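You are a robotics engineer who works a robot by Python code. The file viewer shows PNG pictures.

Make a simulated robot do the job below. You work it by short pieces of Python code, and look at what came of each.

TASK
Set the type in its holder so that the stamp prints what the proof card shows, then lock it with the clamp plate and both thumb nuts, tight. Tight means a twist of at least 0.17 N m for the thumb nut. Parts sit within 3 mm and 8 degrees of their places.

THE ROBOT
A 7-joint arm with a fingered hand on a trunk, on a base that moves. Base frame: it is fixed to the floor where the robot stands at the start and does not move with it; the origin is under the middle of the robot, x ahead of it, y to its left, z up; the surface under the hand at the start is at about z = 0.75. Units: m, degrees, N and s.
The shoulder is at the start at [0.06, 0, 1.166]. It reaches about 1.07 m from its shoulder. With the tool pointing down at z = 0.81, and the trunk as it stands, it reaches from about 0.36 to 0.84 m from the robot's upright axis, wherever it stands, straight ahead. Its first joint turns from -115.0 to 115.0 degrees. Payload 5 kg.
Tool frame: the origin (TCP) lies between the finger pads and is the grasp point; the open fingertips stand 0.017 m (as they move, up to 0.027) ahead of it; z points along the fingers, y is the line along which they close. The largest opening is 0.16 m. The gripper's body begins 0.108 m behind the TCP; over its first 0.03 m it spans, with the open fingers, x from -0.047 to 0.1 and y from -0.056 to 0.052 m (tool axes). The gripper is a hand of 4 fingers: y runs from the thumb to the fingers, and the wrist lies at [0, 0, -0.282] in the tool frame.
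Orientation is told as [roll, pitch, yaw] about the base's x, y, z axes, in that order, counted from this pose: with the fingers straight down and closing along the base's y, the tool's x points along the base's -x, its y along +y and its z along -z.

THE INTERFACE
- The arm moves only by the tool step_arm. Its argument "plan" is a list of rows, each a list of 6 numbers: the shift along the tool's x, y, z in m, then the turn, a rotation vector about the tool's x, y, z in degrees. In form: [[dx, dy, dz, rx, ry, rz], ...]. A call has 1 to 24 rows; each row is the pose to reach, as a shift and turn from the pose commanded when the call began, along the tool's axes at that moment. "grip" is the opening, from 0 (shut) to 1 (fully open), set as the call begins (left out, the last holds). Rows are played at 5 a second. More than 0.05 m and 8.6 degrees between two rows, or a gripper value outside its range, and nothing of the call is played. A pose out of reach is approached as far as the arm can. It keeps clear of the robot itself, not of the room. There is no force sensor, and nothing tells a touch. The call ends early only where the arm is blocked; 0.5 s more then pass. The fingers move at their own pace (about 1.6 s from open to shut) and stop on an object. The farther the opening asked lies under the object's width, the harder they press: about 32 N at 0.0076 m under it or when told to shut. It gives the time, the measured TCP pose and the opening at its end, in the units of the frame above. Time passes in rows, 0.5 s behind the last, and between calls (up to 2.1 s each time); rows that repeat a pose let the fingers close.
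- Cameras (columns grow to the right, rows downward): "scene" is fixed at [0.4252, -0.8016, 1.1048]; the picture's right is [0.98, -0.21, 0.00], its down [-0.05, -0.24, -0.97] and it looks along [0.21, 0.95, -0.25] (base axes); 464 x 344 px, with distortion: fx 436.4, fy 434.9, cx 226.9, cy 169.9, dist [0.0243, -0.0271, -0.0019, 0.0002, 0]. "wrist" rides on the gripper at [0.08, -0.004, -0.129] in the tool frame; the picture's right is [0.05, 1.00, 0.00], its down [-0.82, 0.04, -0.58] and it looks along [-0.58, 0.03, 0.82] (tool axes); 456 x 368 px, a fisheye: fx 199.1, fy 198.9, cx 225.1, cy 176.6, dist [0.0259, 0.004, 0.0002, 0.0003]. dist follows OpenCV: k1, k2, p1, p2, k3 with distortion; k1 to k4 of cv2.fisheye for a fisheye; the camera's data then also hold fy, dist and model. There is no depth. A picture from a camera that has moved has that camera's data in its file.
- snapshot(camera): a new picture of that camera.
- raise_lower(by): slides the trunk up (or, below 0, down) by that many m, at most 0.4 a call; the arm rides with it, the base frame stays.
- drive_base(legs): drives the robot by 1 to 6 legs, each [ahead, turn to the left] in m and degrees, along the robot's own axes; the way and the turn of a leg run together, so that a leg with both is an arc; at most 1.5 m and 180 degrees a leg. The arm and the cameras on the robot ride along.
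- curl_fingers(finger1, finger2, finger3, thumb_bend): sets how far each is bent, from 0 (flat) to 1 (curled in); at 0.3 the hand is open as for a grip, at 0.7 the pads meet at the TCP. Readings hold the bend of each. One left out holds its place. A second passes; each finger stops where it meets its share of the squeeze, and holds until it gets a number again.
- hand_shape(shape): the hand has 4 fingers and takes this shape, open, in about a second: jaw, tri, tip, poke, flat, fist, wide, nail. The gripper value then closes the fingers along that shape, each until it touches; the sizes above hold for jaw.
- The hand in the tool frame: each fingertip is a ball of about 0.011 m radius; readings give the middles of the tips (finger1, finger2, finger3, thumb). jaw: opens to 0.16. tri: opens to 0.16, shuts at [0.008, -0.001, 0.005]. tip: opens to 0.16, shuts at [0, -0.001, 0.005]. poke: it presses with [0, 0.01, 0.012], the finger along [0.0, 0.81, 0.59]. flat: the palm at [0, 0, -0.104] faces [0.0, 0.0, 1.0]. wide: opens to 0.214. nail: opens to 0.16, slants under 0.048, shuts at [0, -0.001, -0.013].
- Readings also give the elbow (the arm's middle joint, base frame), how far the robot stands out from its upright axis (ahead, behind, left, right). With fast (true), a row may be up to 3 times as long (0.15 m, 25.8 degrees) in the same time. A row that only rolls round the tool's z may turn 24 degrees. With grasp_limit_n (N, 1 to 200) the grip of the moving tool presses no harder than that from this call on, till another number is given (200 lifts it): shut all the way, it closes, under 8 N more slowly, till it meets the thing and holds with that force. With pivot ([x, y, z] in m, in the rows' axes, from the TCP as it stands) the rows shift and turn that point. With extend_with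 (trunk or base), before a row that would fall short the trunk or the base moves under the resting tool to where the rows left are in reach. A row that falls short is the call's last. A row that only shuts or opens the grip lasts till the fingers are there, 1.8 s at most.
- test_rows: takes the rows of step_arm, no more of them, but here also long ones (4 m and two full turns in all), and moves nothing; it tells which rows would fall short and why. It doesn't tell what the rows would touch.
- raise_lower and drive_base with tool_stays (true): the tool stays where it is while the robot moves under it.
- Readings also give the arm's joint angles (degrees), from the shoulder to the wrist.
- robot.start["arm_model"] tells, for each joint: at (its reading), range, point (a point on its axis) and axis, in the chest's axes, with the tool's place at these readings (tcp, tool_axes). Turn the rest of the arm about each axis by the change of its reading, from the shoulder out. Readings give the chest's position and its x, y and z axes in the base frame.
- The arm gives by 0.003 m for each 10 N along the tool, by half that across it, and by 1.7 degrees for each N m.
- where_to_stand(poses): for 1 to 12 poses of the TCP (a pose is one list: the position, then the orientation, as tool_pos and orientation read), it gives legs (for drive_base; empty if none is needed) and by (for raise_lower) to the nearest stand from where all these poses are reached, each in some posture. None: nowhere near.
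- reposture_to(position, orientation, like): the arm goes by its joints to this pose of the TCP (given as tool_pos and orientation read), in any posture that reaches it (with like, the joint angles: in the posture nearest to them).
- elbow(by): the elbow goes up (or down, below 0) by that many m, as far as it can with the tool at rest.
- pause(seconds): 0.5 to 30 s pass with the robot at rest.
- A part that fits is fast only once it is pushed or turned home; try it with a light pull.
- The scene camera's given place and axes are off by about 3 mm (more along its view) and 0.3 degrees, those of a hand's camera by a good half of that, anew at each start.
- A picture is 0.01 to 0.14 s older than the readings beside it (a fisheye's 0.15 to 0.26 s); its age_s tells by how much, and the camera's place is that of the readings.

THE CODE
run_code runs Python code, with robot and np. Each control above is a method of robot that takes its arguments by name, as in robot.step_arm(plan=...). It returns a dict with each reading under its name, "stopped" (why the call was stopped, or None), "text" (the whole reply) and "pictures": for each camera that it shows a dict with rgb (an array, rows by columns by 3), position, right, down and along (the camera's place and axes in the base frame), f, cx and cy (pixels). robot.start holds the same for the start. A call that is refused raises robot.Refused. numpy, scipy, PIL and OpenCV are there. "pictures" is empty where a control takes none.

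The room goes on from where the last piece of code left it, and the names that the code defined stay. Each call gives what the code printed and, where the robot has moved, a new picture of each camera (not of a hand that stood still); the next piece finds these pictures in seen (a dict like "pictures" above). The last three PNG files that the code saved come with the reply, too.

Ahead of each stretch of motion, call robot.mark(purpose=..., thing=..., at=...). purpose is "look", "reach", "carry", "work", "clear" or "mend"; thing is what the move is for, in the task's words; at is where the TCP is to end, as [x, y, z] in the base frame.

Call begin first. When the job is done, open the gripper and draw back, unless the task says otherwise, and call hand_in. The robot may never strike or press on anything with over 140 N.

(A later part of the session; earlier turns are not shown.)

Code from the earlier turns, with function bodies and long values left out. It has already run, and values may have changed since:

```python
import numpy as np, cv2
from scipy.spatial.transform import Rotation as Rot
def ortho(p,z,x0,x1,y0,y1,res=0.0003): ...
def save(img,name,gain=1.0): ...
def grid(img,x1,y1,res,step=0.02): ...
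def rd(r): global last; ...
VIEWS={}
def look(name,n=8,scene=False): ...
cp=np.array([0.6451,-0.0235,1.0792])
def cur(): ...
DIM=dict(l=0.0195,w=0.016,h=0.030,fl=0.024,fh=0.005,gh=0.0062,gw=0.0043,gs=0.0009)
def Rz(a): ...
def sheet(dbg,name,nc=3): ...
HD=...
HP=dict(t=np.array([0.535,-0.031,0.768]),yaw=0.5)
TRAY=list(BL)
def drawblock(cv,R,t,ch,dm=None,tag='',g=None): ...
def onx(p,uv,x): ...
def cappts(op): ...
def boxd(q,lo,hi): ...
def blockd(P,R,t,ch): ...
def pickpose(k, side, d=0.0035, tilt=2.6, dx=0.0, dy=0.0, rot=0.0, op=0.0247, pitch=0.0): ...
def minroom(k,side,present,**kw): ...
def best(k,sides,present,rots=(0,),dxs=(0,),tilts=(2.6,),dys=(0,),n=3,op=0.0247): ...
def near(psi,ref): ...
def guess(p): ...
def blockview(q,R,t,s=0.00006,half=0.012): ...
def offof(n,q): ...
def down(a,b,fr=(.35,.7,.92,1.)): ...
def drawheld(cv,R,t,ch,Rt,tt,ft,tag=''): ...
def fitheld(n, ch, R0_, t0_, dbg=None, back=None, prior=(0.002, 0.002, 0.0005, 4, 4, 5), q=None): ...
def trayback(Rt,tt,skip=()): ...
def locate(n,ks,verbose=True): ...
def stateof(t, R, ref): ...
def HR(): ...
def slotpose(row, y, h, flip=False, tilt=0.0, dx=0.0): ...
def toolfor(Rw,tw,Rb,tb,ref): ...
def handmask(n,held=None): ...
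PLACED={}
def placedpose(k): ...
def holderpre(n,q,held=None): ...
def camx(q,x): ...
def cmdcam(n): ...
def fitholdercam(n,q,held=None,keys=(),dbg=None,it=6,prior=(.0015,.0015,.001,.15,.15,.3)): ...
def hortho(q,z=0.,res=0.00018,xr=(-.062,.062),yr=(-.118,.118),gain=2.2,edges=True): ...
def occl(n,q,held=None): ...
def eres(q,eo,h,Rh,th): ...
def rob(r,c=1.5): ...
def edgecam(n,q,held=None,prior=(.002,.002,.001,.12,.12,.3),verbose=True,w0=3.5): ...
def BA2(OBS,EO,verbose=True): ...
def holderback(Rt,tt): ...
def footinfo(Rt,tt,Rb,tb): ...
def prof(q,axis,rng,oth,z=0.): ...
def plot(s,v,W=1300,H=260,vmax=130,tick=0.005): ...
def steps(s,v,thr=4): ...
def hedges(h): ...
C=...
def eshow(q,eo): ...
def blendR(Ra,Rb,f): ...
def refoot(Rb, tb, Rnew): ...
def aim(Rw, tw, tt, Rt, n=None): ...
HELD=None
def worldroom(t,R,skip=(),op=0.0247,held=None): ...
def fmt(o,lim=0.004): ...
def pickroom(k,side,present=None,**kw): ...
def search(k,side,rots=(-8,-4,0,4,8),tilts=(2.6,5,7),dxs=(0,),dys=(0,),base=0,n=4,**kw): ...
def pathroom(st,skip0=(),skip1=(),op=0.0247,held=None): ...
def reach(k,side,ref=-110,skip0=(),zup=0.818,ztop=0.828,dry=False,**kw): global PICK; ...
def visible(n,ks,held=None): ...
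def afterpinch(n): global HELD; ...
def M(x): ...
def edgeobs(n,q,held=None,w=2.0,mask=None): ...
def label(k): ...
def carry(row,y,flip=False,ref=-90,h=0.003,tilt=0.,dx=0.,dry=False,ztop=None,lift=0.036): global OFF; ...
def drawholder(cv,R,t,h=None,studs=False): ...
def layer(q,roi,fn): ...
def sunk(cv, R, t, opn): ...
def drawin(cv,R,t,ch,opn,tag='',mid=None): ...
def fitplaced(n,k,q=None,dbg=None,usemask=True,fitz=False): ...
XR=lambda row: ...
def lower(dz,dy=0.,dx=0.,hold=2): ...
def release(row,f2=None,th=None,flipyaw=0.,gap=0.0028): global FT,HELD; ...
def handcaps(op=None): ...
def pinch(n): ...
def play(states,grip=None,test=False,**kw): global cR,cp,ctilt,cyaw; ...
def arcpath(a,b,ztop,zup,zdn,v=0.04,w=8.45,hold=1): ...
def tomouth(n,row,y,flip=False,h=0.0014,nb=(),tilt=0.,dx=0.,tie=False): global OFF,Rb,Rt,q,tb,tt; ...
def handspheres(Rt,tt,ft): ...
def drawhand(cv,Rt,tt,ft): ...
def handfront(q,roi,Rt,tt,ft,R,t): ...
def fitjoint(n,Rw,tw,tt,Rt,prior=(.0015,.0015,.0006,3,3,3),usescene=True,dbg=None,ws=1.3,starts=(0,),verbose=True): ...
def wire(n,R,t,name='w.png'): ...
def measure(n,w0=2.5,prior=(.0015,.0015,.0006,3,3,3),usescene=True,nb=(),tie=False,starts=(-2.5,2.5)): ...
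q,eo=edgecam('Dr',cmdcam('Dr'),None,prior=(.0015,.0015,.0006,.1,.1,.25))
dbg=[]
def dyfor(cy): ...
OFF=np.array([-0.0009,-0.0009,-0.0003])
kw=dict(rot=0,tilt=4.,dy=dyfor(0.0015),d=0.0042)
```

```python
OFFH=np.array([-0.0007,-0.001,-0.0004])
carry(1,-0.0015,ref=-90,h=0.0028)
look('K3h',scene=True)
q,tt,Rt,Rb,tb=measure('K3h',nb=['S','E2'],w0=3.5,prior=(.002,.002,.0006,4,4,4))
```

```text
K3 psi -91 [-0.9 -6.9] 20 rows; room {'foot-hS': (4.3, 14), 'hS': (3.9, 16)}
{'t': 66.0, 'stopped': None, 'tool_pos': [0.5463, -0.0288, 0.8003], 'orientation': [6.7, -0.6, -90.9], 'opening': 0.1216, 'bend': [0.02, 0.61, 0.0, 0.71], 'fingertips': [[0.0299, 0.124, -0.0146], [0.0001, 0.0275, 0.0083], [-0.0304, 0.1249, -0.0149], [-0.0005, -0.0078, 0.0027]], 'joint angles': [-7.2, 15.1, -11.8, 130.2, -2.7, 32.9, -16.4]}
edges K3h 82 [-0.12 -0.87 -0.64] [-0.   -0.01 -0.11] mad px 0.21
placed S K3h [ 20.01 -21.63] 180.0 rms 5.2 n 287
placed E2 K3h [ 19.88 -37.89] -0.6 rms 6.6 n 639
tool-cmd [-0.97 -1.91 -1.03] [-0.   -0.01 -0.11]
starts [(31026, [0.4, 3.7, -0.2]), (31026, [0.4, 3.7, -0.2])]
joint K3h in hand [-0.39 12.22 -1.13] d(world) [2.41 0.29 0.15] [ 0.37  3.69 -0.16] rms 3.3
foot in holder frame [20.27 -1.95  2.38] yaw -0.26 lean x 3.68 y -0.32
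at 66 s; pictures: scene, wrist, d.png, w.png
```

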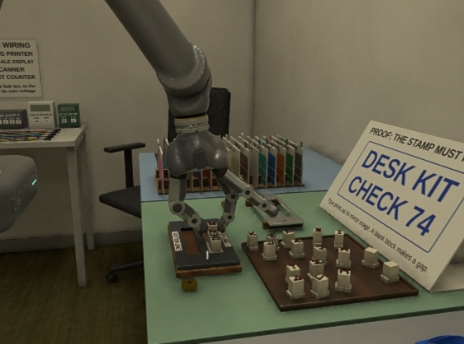

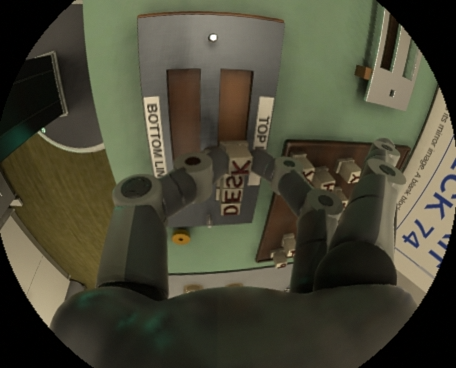

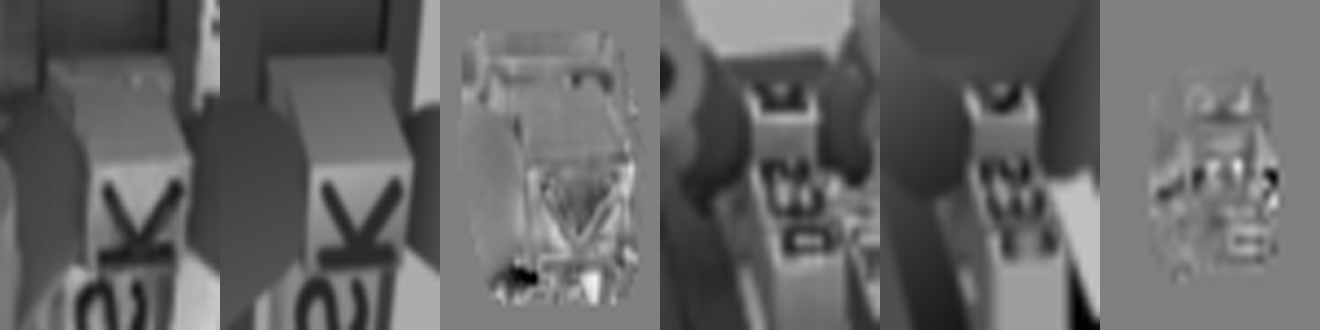

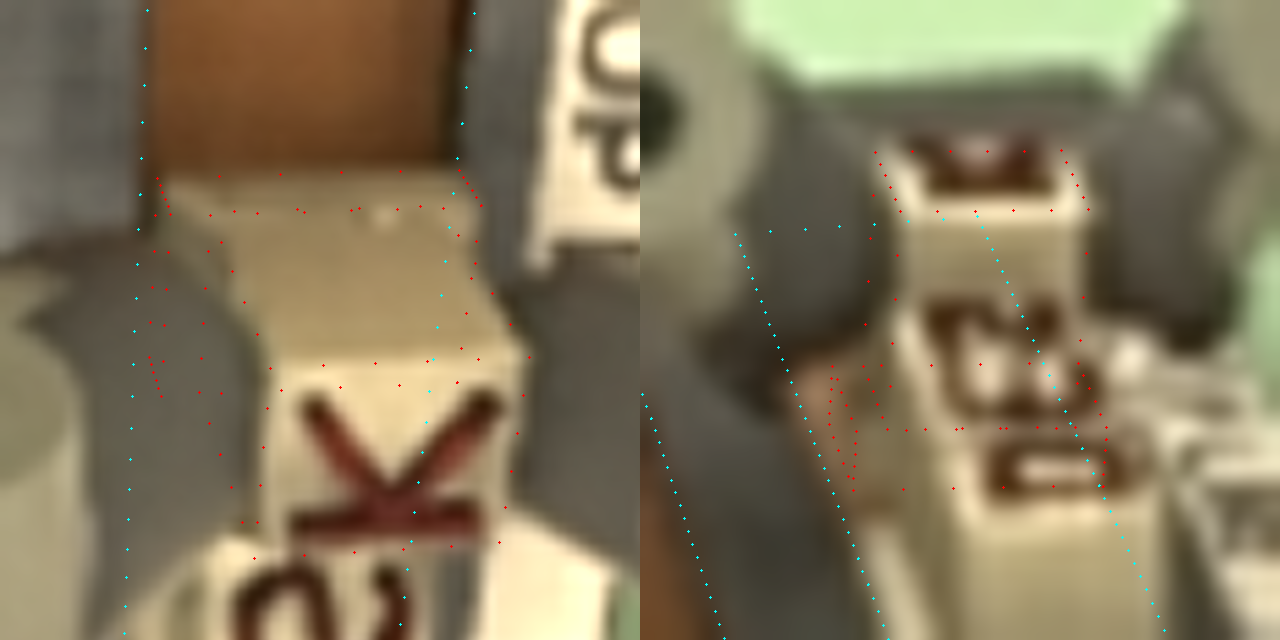

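```python
def slotpose(row,y,h,flip=False,tilt=0.,dx=0.,lead=0.):
    R=HR()@Rot.from_euler('x',-lead,degrees=True).as_matrix()@Rot.from_euler('y',-tilt,degrees=True).as_matrix()@Rz(180 if flip else 0)
    foot=HP['t']+HR()@[row*HD['pitch']/2+dx,y,-HD['d']+h]
    return R,foot+R[:,2]*DIM['h']
def tomouth(n,row,y,flip=False,h=0.0014,nb=(),tilt=0.,dx=0.,tie=False,lead=0.):
    global OFF,q,tt,Rt,Rb,tb
    HELD['R'],HELD['t']=Rb,tb
    tgt=aim(*slotpose(row,y,HD['d']+h,flip=flip,tilt=tilt,dx=dx,lead=lead),tt,Rt); print('move',np.round((tgt-cur())[:3]*1e3,2),np.round((tgt-cur())[3:],2))
    OFF=np.r_[(tt-cp)[:2],((tt-cp)[2]+OFFH[2])/2]
    play(np.array([(cur()+tgt)/2,tgt,tgt,tgt,tgt])); look(n,scene=True)
    q,tt,Rt,Rb,tb=measure(n,nb=nb,tie=tie); HELD['R'],HELD['t']=Rb,tb
tomouth('K3m',1,-0.0043,lead=1.5,nb=['E2'])
```

```text
move [-1.98 -1.59 -1.7 ] [ 0.4  -1.81 -3.67]
edges K3m 79 [ 0.29  0.9  -0.25] [ 0.01 -0.   -0.06] mad px 0.16
placed E2 K3m [ 20.04 -37.76] -0.3 rms 7.3 n 630
tool-cmd [-0.76 -1.02 -0.98] [ 0.01 -0.   -0.06]
starts [(29728, [0.1, 0.0, -0.0]), (29974, [0.3, 0.6, -0.3])]
joint K3m in hand [-0.4  12.23 -1.08] d(world) [ 0.02 -0.01 -0.05] [ 0.06  0.   -0.03] rms 3.1
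foot in holder frame [20.13 -3.37  1.39] yaw 0.02 lean x 0.01 y 1.43
at 67 s; pictures: scene, wrist, d.png, w.png
```

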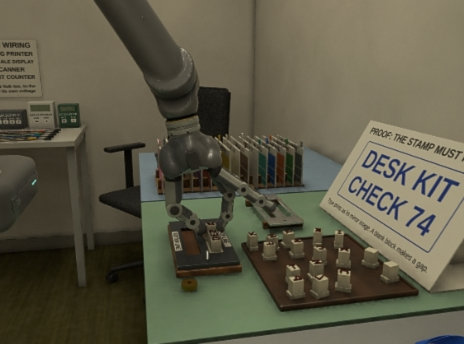

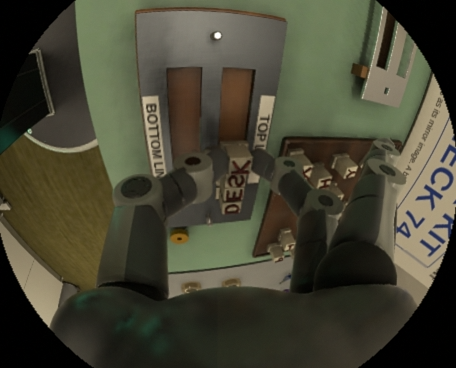

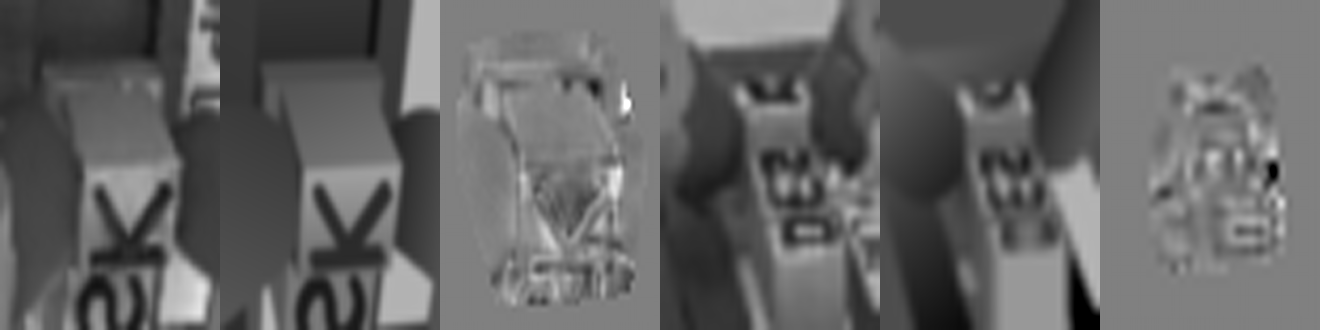

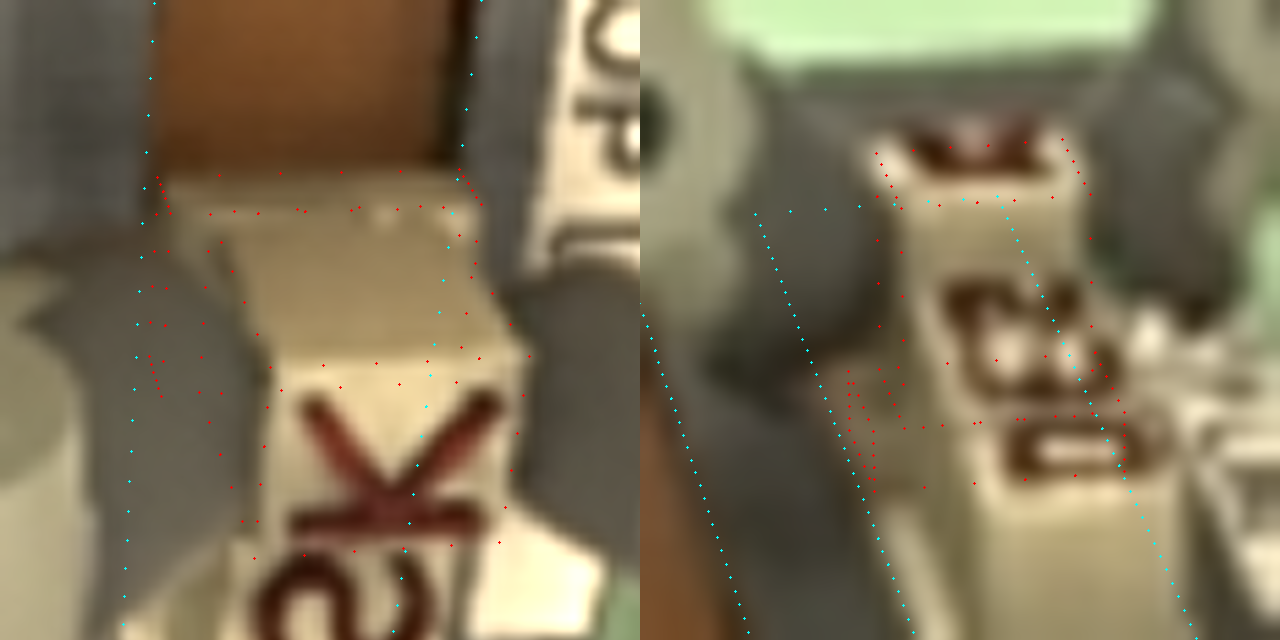

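```python
def lower(dz,dy=0.,dx=0.,hold=3):
    a=cur(); v=lambda x,y,z:a+np.r_[HR()@[x,y,z],0,0,0]
    n=max(1,int(np.ceil(abs(dy)/.002)))
    st=[v(dx,0,0)]*(1 if abs(dx)>2.5e-4 else 0)+[v(dx,0,dz*.4),v(dx,0,dz*.8)]+[v(dx,dy*(i+1)/n,dz) for i in range(n)]+[v(dx,dy,dz)]*hold
    play(np.array(st))
lower(-0.0061,dy=-0.0056,dx=-0.0001,hold=2)
PLACED['S']['y']=-0.0250; PLACED['E2']['y']=-0.0410; PLACED['D']['y']=-0.0570
look('K3i',scene=True)
q,tt,Rt,Rb,tb=measure('K3i',nb=['S','E2','D'],starts=(0,))
```

```text
edges K3i 81 [ 0.48  0.3  -0.99] [ 0.03  0.   -0.03] mad px 0.14
placed S K3i [ 20.22 -24.93] 179.3 rms 6.3 n 412
placed E2 K3i [ 19.87 -40.97] -0.1 rms 7.1 n 773
placed D K3i [ 19.48 -56.88] 1.5 rms 6.5 n 992
tool-cmd [-0.54 -1.57 -1.75] [ 0.03  0.   -0.03]
joint K3i in hand [-0.45 12.28 -1.29] d(world) [ 0.01 -0.04  0.21] [ 0.74 -0.1  -0.29] rms 2.7
foot in holder frame [20.31 -9.18 -5.27] yaw -0.24 lean x -0.07 y 0.68
at 69 s; pictures: scene, wrist, d.png, w.png
```

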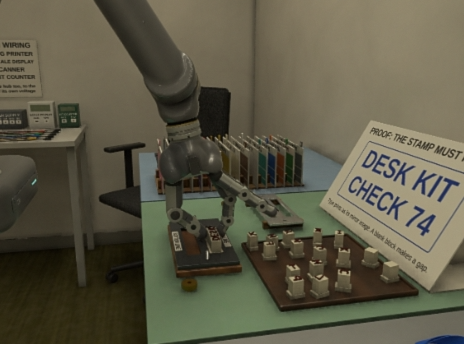

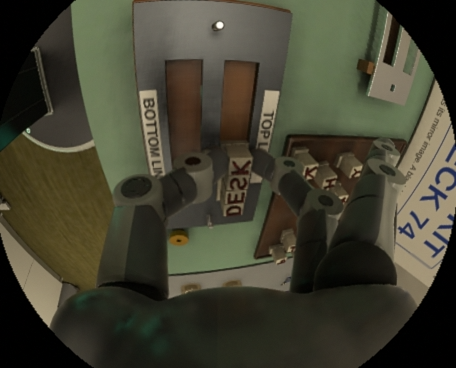

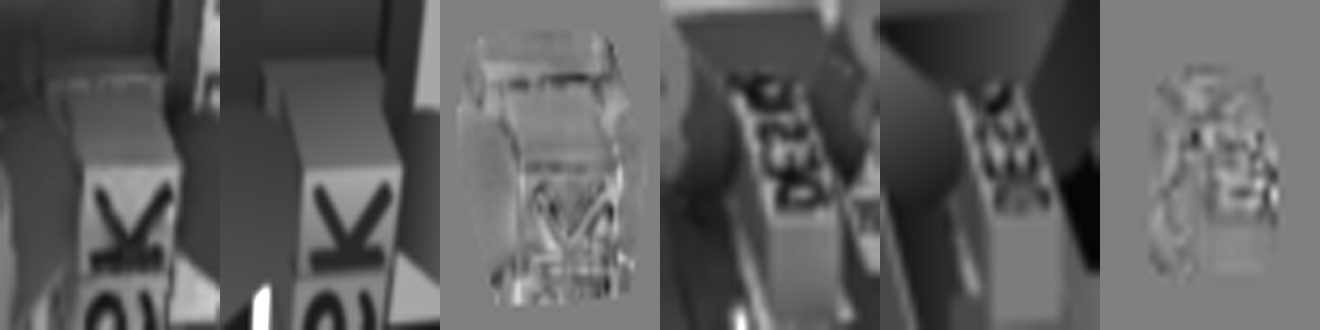

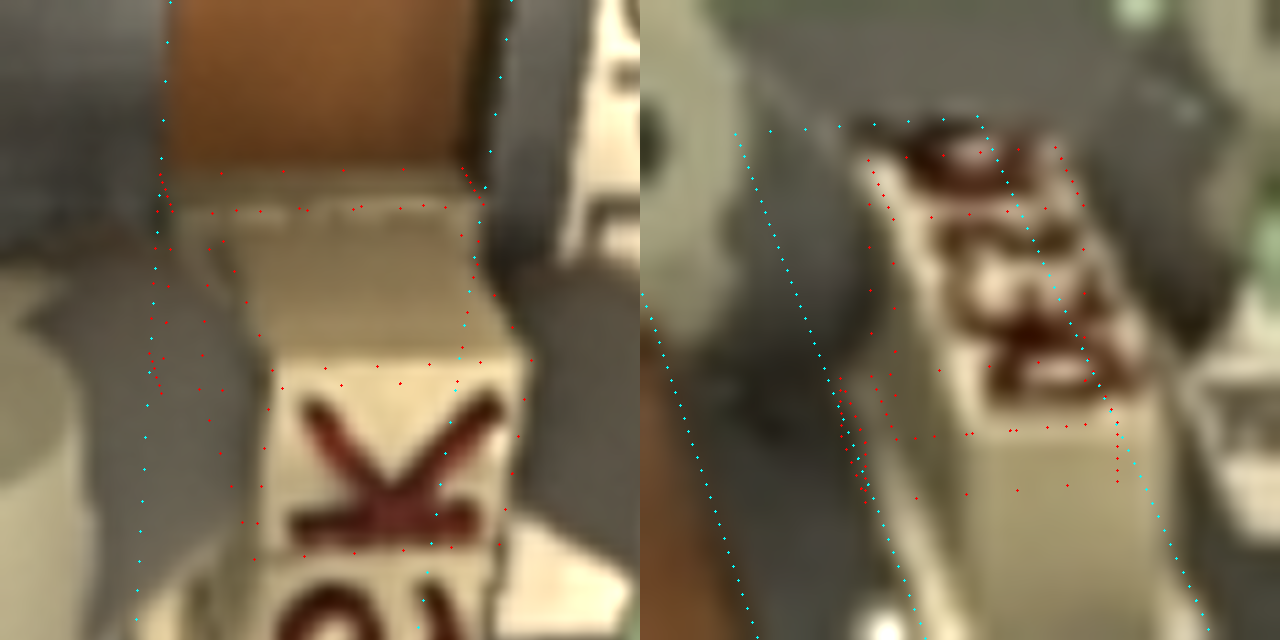

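```python
PLACED['K3']=dict(x=0.0202,y=-0.0090,yaw=0.); PLACED['D'].update(x=0.0196,y=-0.0569,yaw=0.5)
release(1,f2=0.59,th=0.64)
_hc=handcaps
def handcaps(op=None):
    c=_hc(); return c+[(c[1][1],np.array([0,-.0595,-.052]),.014),(c[0][1],np.array([0,.056,-.051]),.0115)]
def pinch(n,cy=None,f2=0.74):
    th=round(0.64+((PICK['cy']-0.009+0.0022-0.012)+0.0240)/.185,3) if abs(PICK['kw'].get('rot',0))<45 else round(0.64+((PICK['cy']-0.0078+0.0022-0.012)+0.0240)/.185,3)
    r=robot.curl_fingers(finger1=0,finger2=f2,finger3=0,thumb_bend=th); rd(r); print('thumb aim',th,last['bend'],last['fingertips'][1],last['fingertips'][3])
    look(n); afterpinch(n)
kw=dict(rot=0,tilt=4.,dy=dyfor(0.001),d=0.0042); print(kw,pickroom('_2',-1,**kw))
st=reach('_2',-1,ref=-250,skip0=('K3',),dry=True,**kw)
```

```text
curl 0.59 0.64 [0.02, 0.59, 0.0, 0.65] [0.0001, 0.0324, 0.0065] [0.0, -0.0221, 0.004]
{'rot': 0, 'tilt': 4.0, 'dy': np.float64(0.0051499999999999975), 'd': 0.0042} {}
_2 psi -261 30 rows; room {'hS': (4.6, 0)}
every row is in reach
fingertips at the last pose, as now bent (base frame): [[0.702, -0.27, 0.808], [0.786, -0.226, 0.78], [0.691, -0.211, 0.809], [0.841, -0.217, 0.78]]
at 70 s; pictures: scene, wrist
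```

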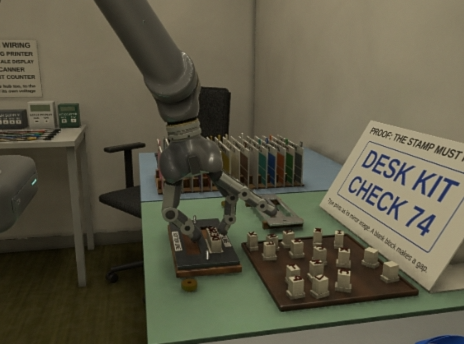

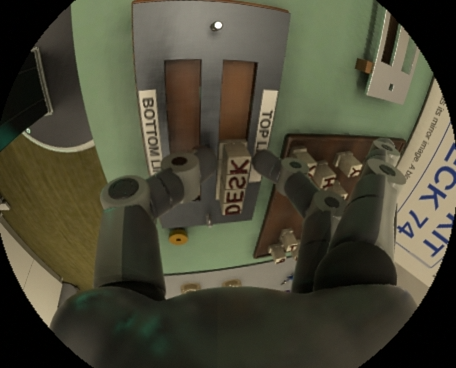

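```python
OFF=np.array([-0.0004,-0.0009,-0.0004])
st=reach('_2',-1,ref=-250,skip0=('K3',),**kw); PICK['cy']=0.001
pinch('_2p')
```

```text
_2 psi -261 30 rows; room {}
{'t': 76.9, 'stopped': None, 'tool_pos': [0.8182, -0.2214, 0.7842], 'orientation': [4.1, 0.0, 99.2], 'opening': 0.1372, 'bend': [0.02, 0.59, 0.0, 0.64], 'fingertips': [[0.0299, 0.124, -0.0146], [0.0001, 0.0324, 0.0065], [-0.0304, 0.1249, -0.0149], [-0.0008, -0.0246, 0.0038]], 'joint angles': [0.7, 70.3, -46.8, 44.6, 12.4, 97.0, 109.7]}
thumb aim 0.674 [0.02, 0.66, 0.0, 0.67] [-0.0002, 0.0194, 0.0047] [0.0001, -0.0199, 0.0041]
['_1', 'I']
_2p tool-cmd [-0.49 -1.23 -1.07] [-0.05 -0.   -0.03] px [0.04 0.13]
stood at [-0.32  1.25 -0.56]
held _2p t [-0.34  1.99 -0.52] d [-0.02  0.85  0.04] [ 0.13  0.89 -0.28] rms 3.8
world lean [-0.27  0.84] yaw change 0.34 foot shift [-0.6  -0.51  0.01]
at 78 s; pictures: scene, wrist, d.png
```

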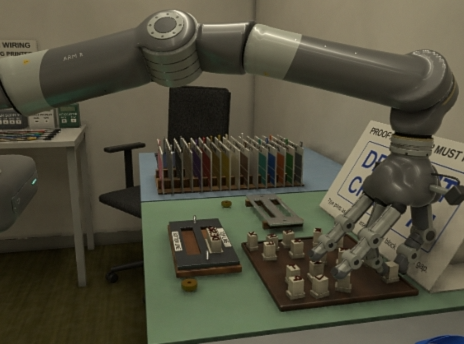

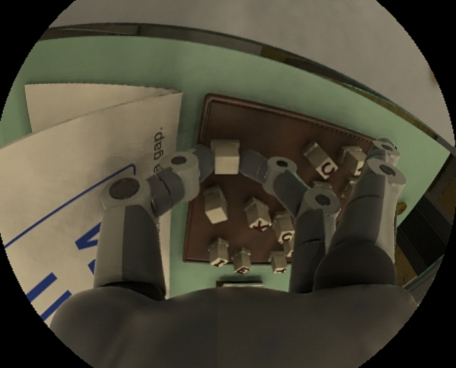

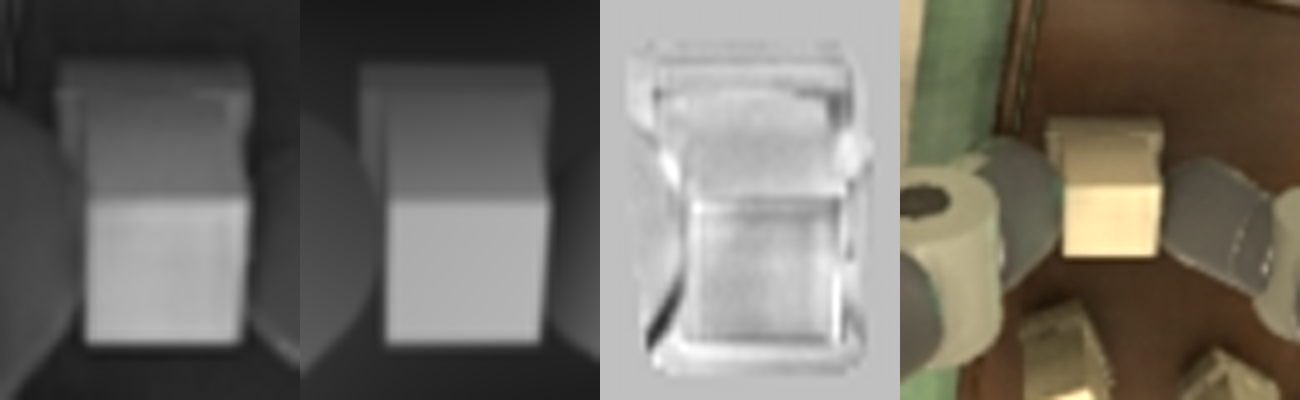

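```python
rd(robot.pause(seconds=0.5)); print(last['bend'],last['fingertips'][1],last['fingertips'][3])
look('_2q'); TRAY.append('_2'); afterpinch('_2q')
```

```text
[0.02, 0.66, 0.0, 0.67] [-0.0002, 0.0194, 0.0047] [0.0001, -0.0191, 0.0039]
['_1', 'I']
_2q tool-cmd [-0.41 -1.32 -0.81] [-0.02 -0.   -0.05] px [0.06 0.2 ]
stood at [-0.41  1.3  -0.29]
held _2q t [-0.49  1.43 -0.31] d [-0.09 -0.01 -0.01] [-0.73  1.58 -0.3 ] rms 3.7
world lean [0.47 1.65] yaw change 0.40 foot shift [-0.37 -0.74  0.03]
at 79 s; pictures: scene, wrist, d.png
```

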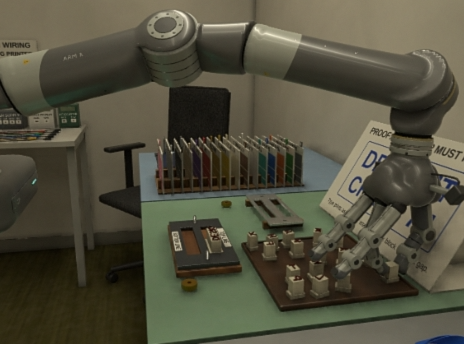

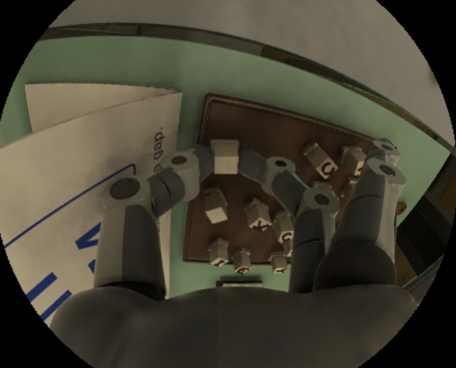

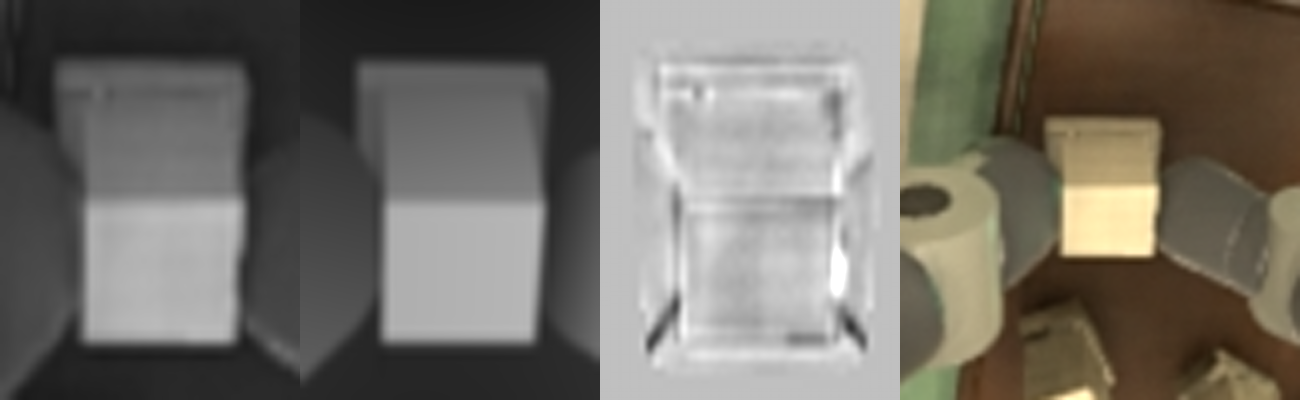

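```python
OFFH=np.array([-0.0007,-0.0012,-0.0002])
carry(1,0.0215,ref=-270,h=0.0022)
look('_2h',scene=True)
q,tt,Rt,Rb,tb=measure('_2h',nb=['K3','S'],w0=3.5,prior=(.002,.002,.0006,4,4,4))
```

```text
_2 psi -271 [1.6 3.2] 21 rows; room {}
{'t': 82.9, 'stopped': None, 'tool_pos': [0.558, -0.0089, 0.8011], 'orientation': [3.5, -1.3, 88.7], 'opening': 0.1313, 'bend': [0.02, 0.66, 0.0, 0.67], 'fingertips': [[0.0299, 0.124, -0.0146], [-0.0002, 0.0194, 0.0047], [-0.0304, 0.1249, -0.0149], [-0.0002, -0.0181, 0.0044]], 'joint angles': [-48.5, 37.2, -61.4, 119.6, 25.8, 62.6, 126.1]}
edges _2h 98 [-0.16 -1.33 -0.87] [-0.01 -0.04 -0.05] mad px 0.20
placed K3 _2h [20.24 -9.03] 0.6 rms 8.0 n 1286
placed S _2h [ 20.16 -24.96] 180.5 rms 7.9 n 1275
tool-cmd [-0.7  -2.54 -1.09] [-0.01 -0.04 -0.05]
starts [(24625, [1.4, -0.5, 1.7]), (26142, [1.4, 0.0, 1.2])]
joint _2h in hand [-0.27  1.85 -0.63] d(world) [-0.41 -0.22  0.34] [ 1.36 -0.55  1.71] rms 2.7
foot in holder frame [19.81 20.6   1.66] yaw 1.65 lean x -0.55 y -1.37
at 83 s; pictures: scene, wrist, d.png, w.png
```

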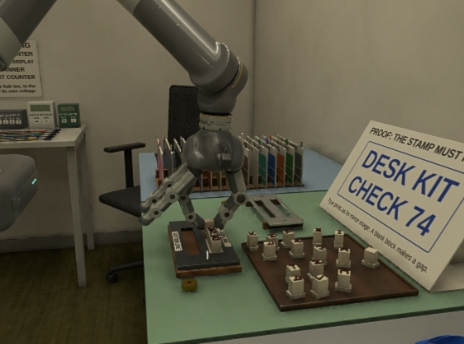

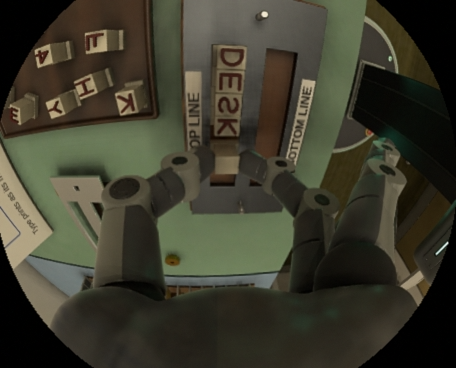

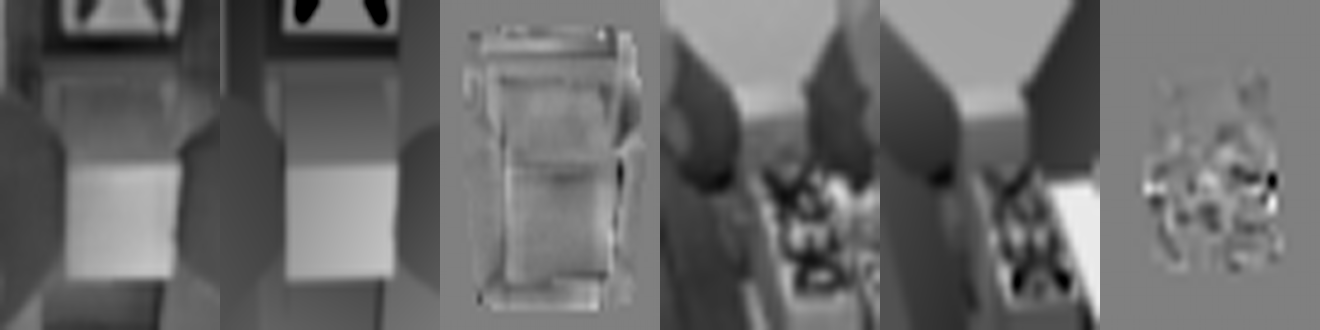

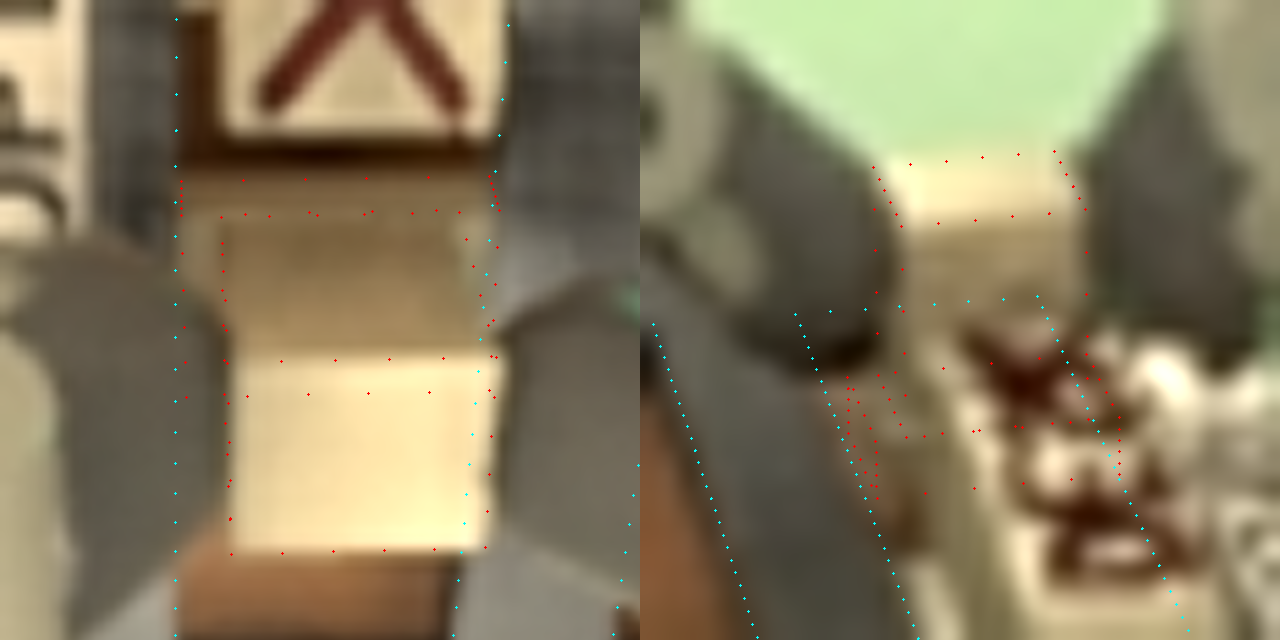

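```python
def insert(row,y0,y1,flip=False,hfin=0.0009,lead=0.7,pre=True,dx=0.):
    global OFF
    HELD['R'],HELD['t']=Rb,tb; foot=HR().T@(Rt@(tb-Rb[:,2]*DIM['h'])+tt-HP['t'])
    A=lambda y,h:aim(*slotpose(row,y,h,flip=flip,lead=lead,dx=dx),tt,Rt)
    h0=HD['d']+min(foot[2],0.002); n=max(1,int(np.ceil(abs(y1-y0)/.004))); e=A(y1,hfin)
    st=[A(y0,h0)]*(2 if pre else 0)+[A(y0,h0*.6),A(y0,hfin+.0008)]+[A(y0+(y1-y0)*(1-(1-(i+1)/n)**1.4),hfin) for i in range(n)]+[e]*2
    print('first move',np.round((st[0]-cur())[:3]*1e3,2),np.round((st[0]-cur())[3:],2)); OFF=np.r_[(tt-cp)[:2],((tt-cp)[2]+OFFH[2])/2]
    play(np.array(st))
Rb,tb=refoot(Rb,tb,blendR(HELD['R'],Rb,0.65))
insert(1,0.0195,0.0070)
look('_2i',scene=True)
q,tt,Rt,Rb,tb=measure('_2i',nb=['K3','S'],starts=(0,))
```

```text
first move [ 0.28 -0.38  0.01] [-1.11 -1.51  0.39]
edges _2i 97 [ 0.01  1.72 -0.47] [ 0.06 -0.03  0.17] mad px 0.20
placed K3 _2i [20.3  -8.91] 0.6 rms 6.7 n 1170
placed S _2i [ 20.21 -24.85] 179.6 rms 7.9 n 1351
tool-cmd [-0.86 -0.71 -1.03] [ 0.06 -0.03  0.17]
joint _2i in hand [-0.01  2.   -1.02] d(world) [-0.22 -0.49  0.4 ] [1.14 0.2  0.55] rms 2.4
foot in holder frame [19.41  8.92 -4.24] yaw 0.78 lean x 0.23 y -0.50
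at 85 s; pictures: scene, wrist, d.png, w.png
```

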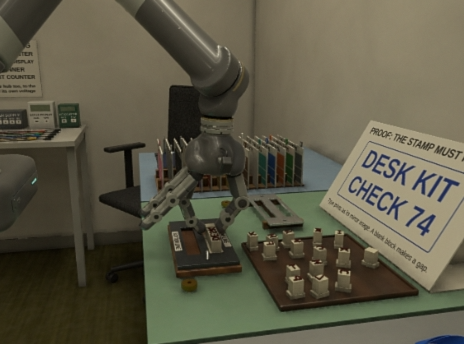

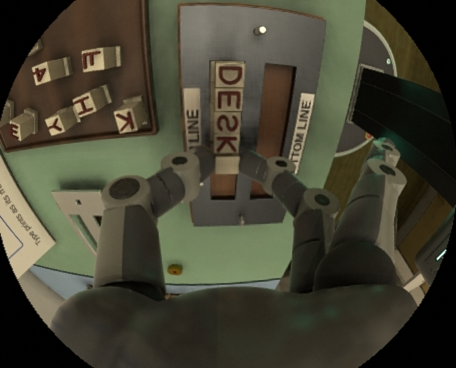

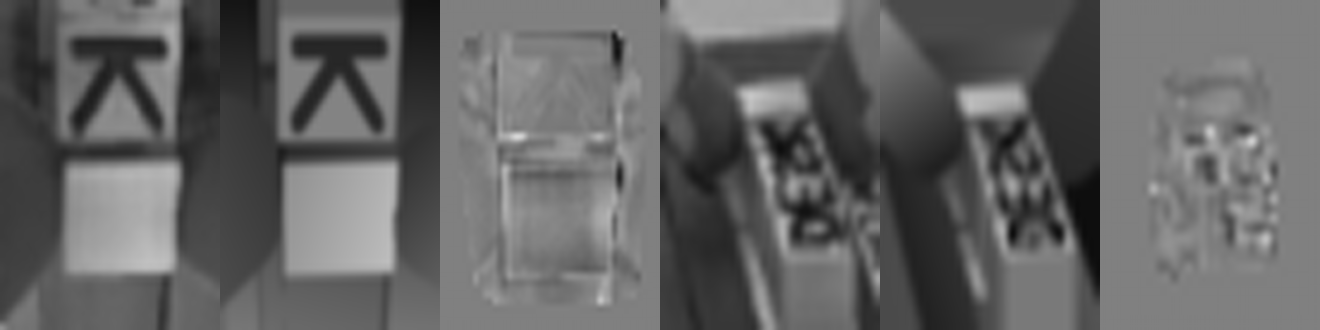

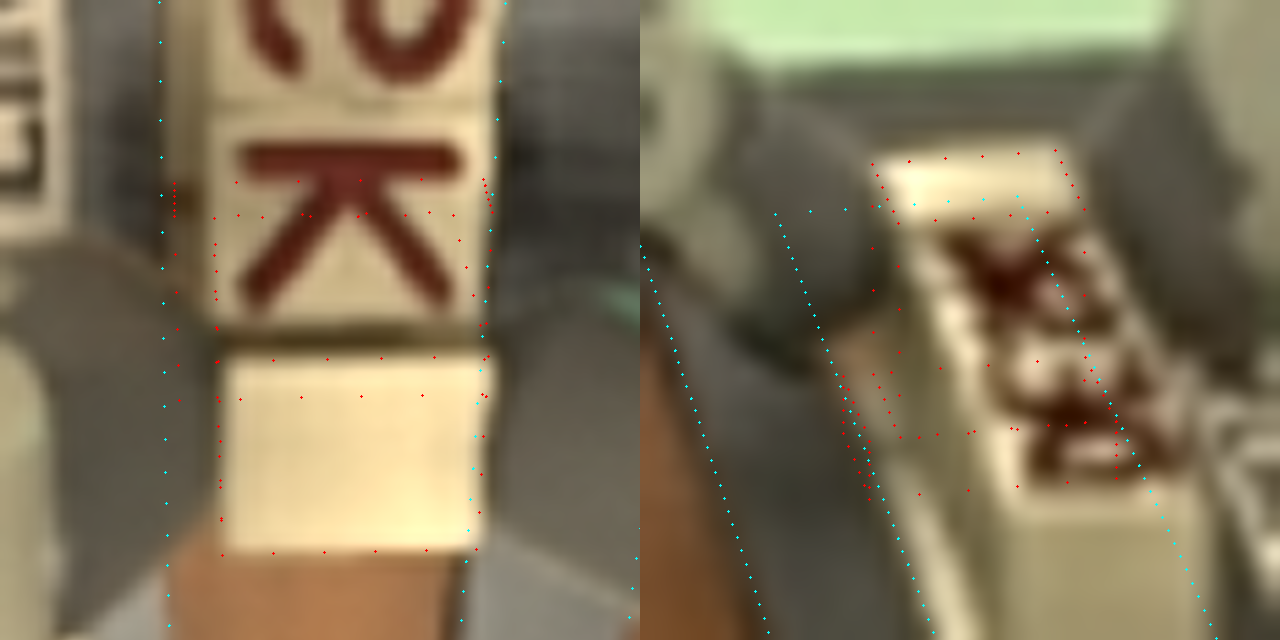

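```python
PLACED['_2']=dict(x=0.0196,y=0.0087,yaw=0.5); PLACED['K3']['y']=-0.0089; PLACED['S']['y']=-0.0249
release(1,f2=0.63,th=0.645)
kw=search('K1',1,rots=(-4,0,4),tilts=(3,4),dys=(dyfor(0.001),),d=0.0042)
```

```text
curl 0.63 0.645 [0.02, 0.63, 0.0, 0.63] [0.0005, 0.0246, 0.0062] [-0.0007, -0.025, 0.0038]
   K1 1 (np.float64(2.62), {'rot': -4, 'tilt': 4, 'dx': 0, 'dy': np.float64(-0.00020000000000000052)}, {'F': 3.9})
   K1 1 (np.float64(2.56), {'rot': -4, 'tilt': 3, 'dx': 0, 'dy': np.float64(-0.00020000000000000052)}, {'F': 3.7})
   K1 1 (np.float64(2.44), {'rot': 0, 'tilt': 4, 'dx': 0, 'dy': np.float64(-0.00020000000000000052)}, {'F': 2.5})
   K1 1 (np.float64(2.18), {'rot': 0, 'tilt': 3, 'dx': 0, 'dy': np.float64(-0.00020000000000000052)}, {'F': 2.3})
at 86 s; pictures: scene, wrist
```

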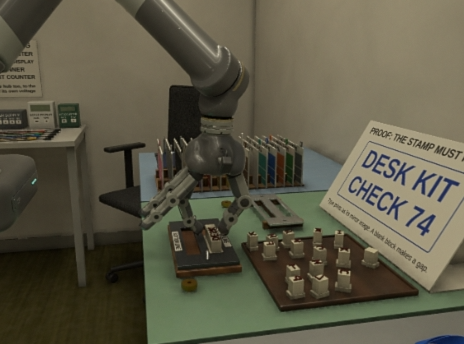

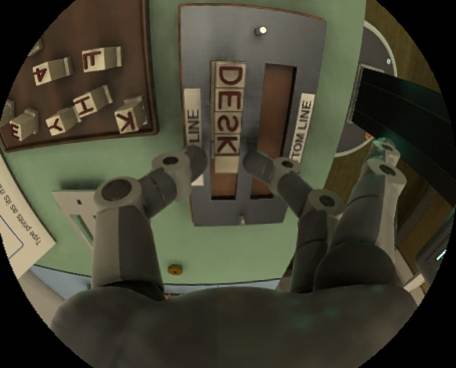

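```python
OFF=np.array([-0.0006,-0.001,-0.0004])
kw=dict(rot=-2,tilt=3.5,dy=dyfor(0.001),d=0.0042)
st=reach('K1',1,ref=-180,skip0=('_2',),**kw); PICK['cy']=0.001
pinch('K1p')
ft=np.array(last['fingertips']); gap=ft[1,1]-ft[3,1]-.022; print('gap',gap); assert 0.013<gap<0.0176
OFFH=np.array([-0.0007,-0.0012,-0.0008])
carry(1,0.0287,ref=-90,h=0.0024)
look('K1h',scene=True)
q,tt,Rt,Rb,tb=measure('K1h',nb=['K3','_2'],w0=3.5,prior=(.002,.002,.0006,4,4,4))
```

```text
K1 psi -177 20 rows; room {'F': (3.0, 19)}
{'t': 90.7, 'stopped': None, 'tool_pos': [0.6304, -0.0553, 0.7857], 'orientation': [3.5, 0.1, -177.5], 'opening': 0.138, 'bend': [0.02, 0.63, 0.0, 0.63], 'fingertips': [[0.0299, 0.124, -0.0146], [0.0005, 0.0246, 0.0062], [-0.0304, 0.1249, -0.0149], [-0.0007, -0.025, 0.0038]], 'joint angles': [-24.9, 34.1, -36.1, 109.7, 10.0, 50.6, 50.8]}
thumb aim 0.674 [0.02, 0.66, 0.0, 0.67] [-0.0002, 0.0187, 0.005] [0.0002, -0.0184, 0.0048]
['Y', 'H', '4', 'C1', 'M']
K1p tool-cmd [-1.18 -1.22 -0.58] [-0.03  0.03 -0.11] px [0.05 0.06 0.02 0.05 0.17]
stood at [0.59 1.09 0.38]
held K1p t [0.66 0.59 0.37] d [ 0.06 -0.76 -0.01] [1.72 1.95 2.64] rms 4.1
world lean [-2.07 -1.76] yaw change -2.48 foot shift [1.05 1.36 0.01]
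gap 0.015100000000000002
K1 psi -90 [-2.2 -5.2] 23 rows; room {'h_2': (2.6, 19), 'foot-h_2': (4.2, 17)}
{'t': 96.6, 'stopped': None, 'tool_pos': [0.5564, -0.0001, 0.8032], 'orientation': [5.0, -2.1, -90.7], 'opening': 0.1303, 'bend': [0.02, 0.66, 0.0, 0.67], 'fingertips': [[0.0299, 0.124, -0.0146], [-0.0002, 0.0187, 0.005], [-0.0304, 0.1249, -0.0149], [0.0002, -0.0184, 0.0048]], 'joint angles': [-18.6, 17.2, -18.8, 127.3, -3.0, 36.5, -13.2]}
edges K1h 75 [-0.37  0.06 -0.36] [ 0.01  0.   -0.13] mad px 0.15
placed K3 K1h [20.19 -8.99] 0.5 rms 4.8 n 742
placed _2 K1h [19.63  8.84] -1.0 rms 3.4 n 334
tool-cmd [-1.27 -1.16 -1.18] [ 0.01  0.   -0.13]
starts [(31805, [-1.3, 1.2, 1.1]), (31931, [-1.2, 1.2, 1.1])]
joint K1h in hand [ 0.8   2.54 -0.28] d(world) [1.88 0.15 0.82] [-1.28  1.17  1.14] rms 3.8
foot in holder frame [20.68 28.28  2.86] yaw 1.00 lean x 1.13 y 1.30
at 97 s; pictures: scene, wrist, d.png, w.png
```

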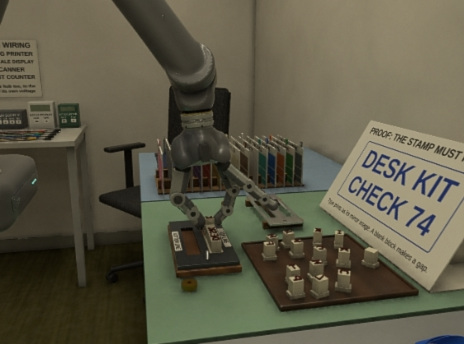

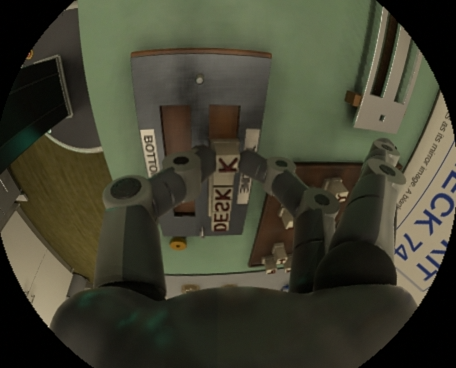

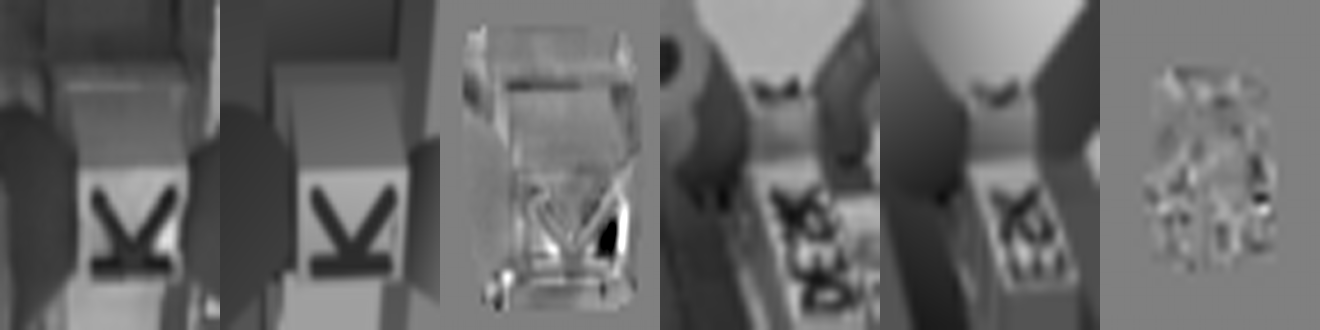

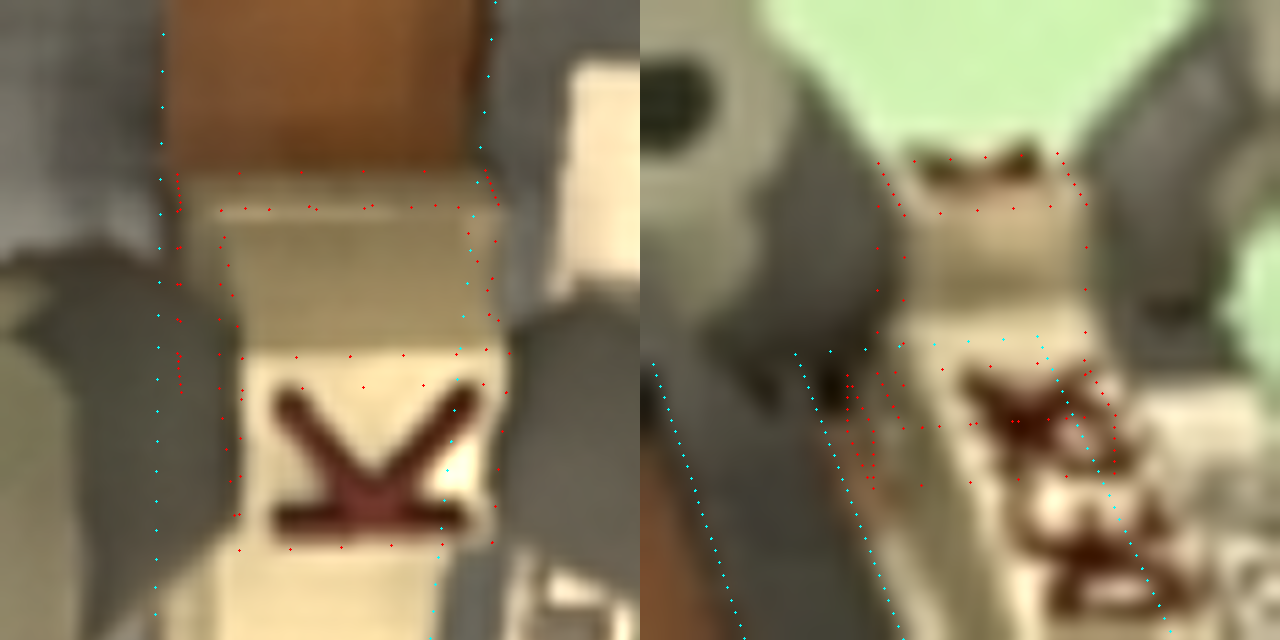

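```python
insert(1,0.0274,0.0228,lead=1.5,dx=0.0001)
PLACED['_2']['y']=0.0071
look('K1i',scene=True)
q,tt,Rt,Rb,tb=measure('K1i',nb=['K3','_2'],starts=(0,))
```

```text
first move [-1.23 -0.72 -0.9 ] [-1.01 -0.33 -1.11]
edges K1i 77 [ 0.51 -0.65 -0.16] [-0.03 -0.01 -0.19] mad px 0.23
placed K3 K1i [20.43 -9.39] 0.3 rms 5.1 n 826
placed _2 K1i [19.73  7.1 ] 0.2 rms 3.5 n 409
tool-cmd [-1.02 -1.92 -1.1 ] [-0.03 -0.01 -0.19]
joint K1i in hand [ 0.2   2.59 -0.06] d(world) [ 0.06 -0.61 -0.19] [ 1.97  1.76 -1.  ] rms 7.9
foot in holder frame [19.48 22.36 -4.81] yaw -1.02 lean x 1.79 y -0.41
at 99 s; pictures: scene, wrist, d.png, w.png
```

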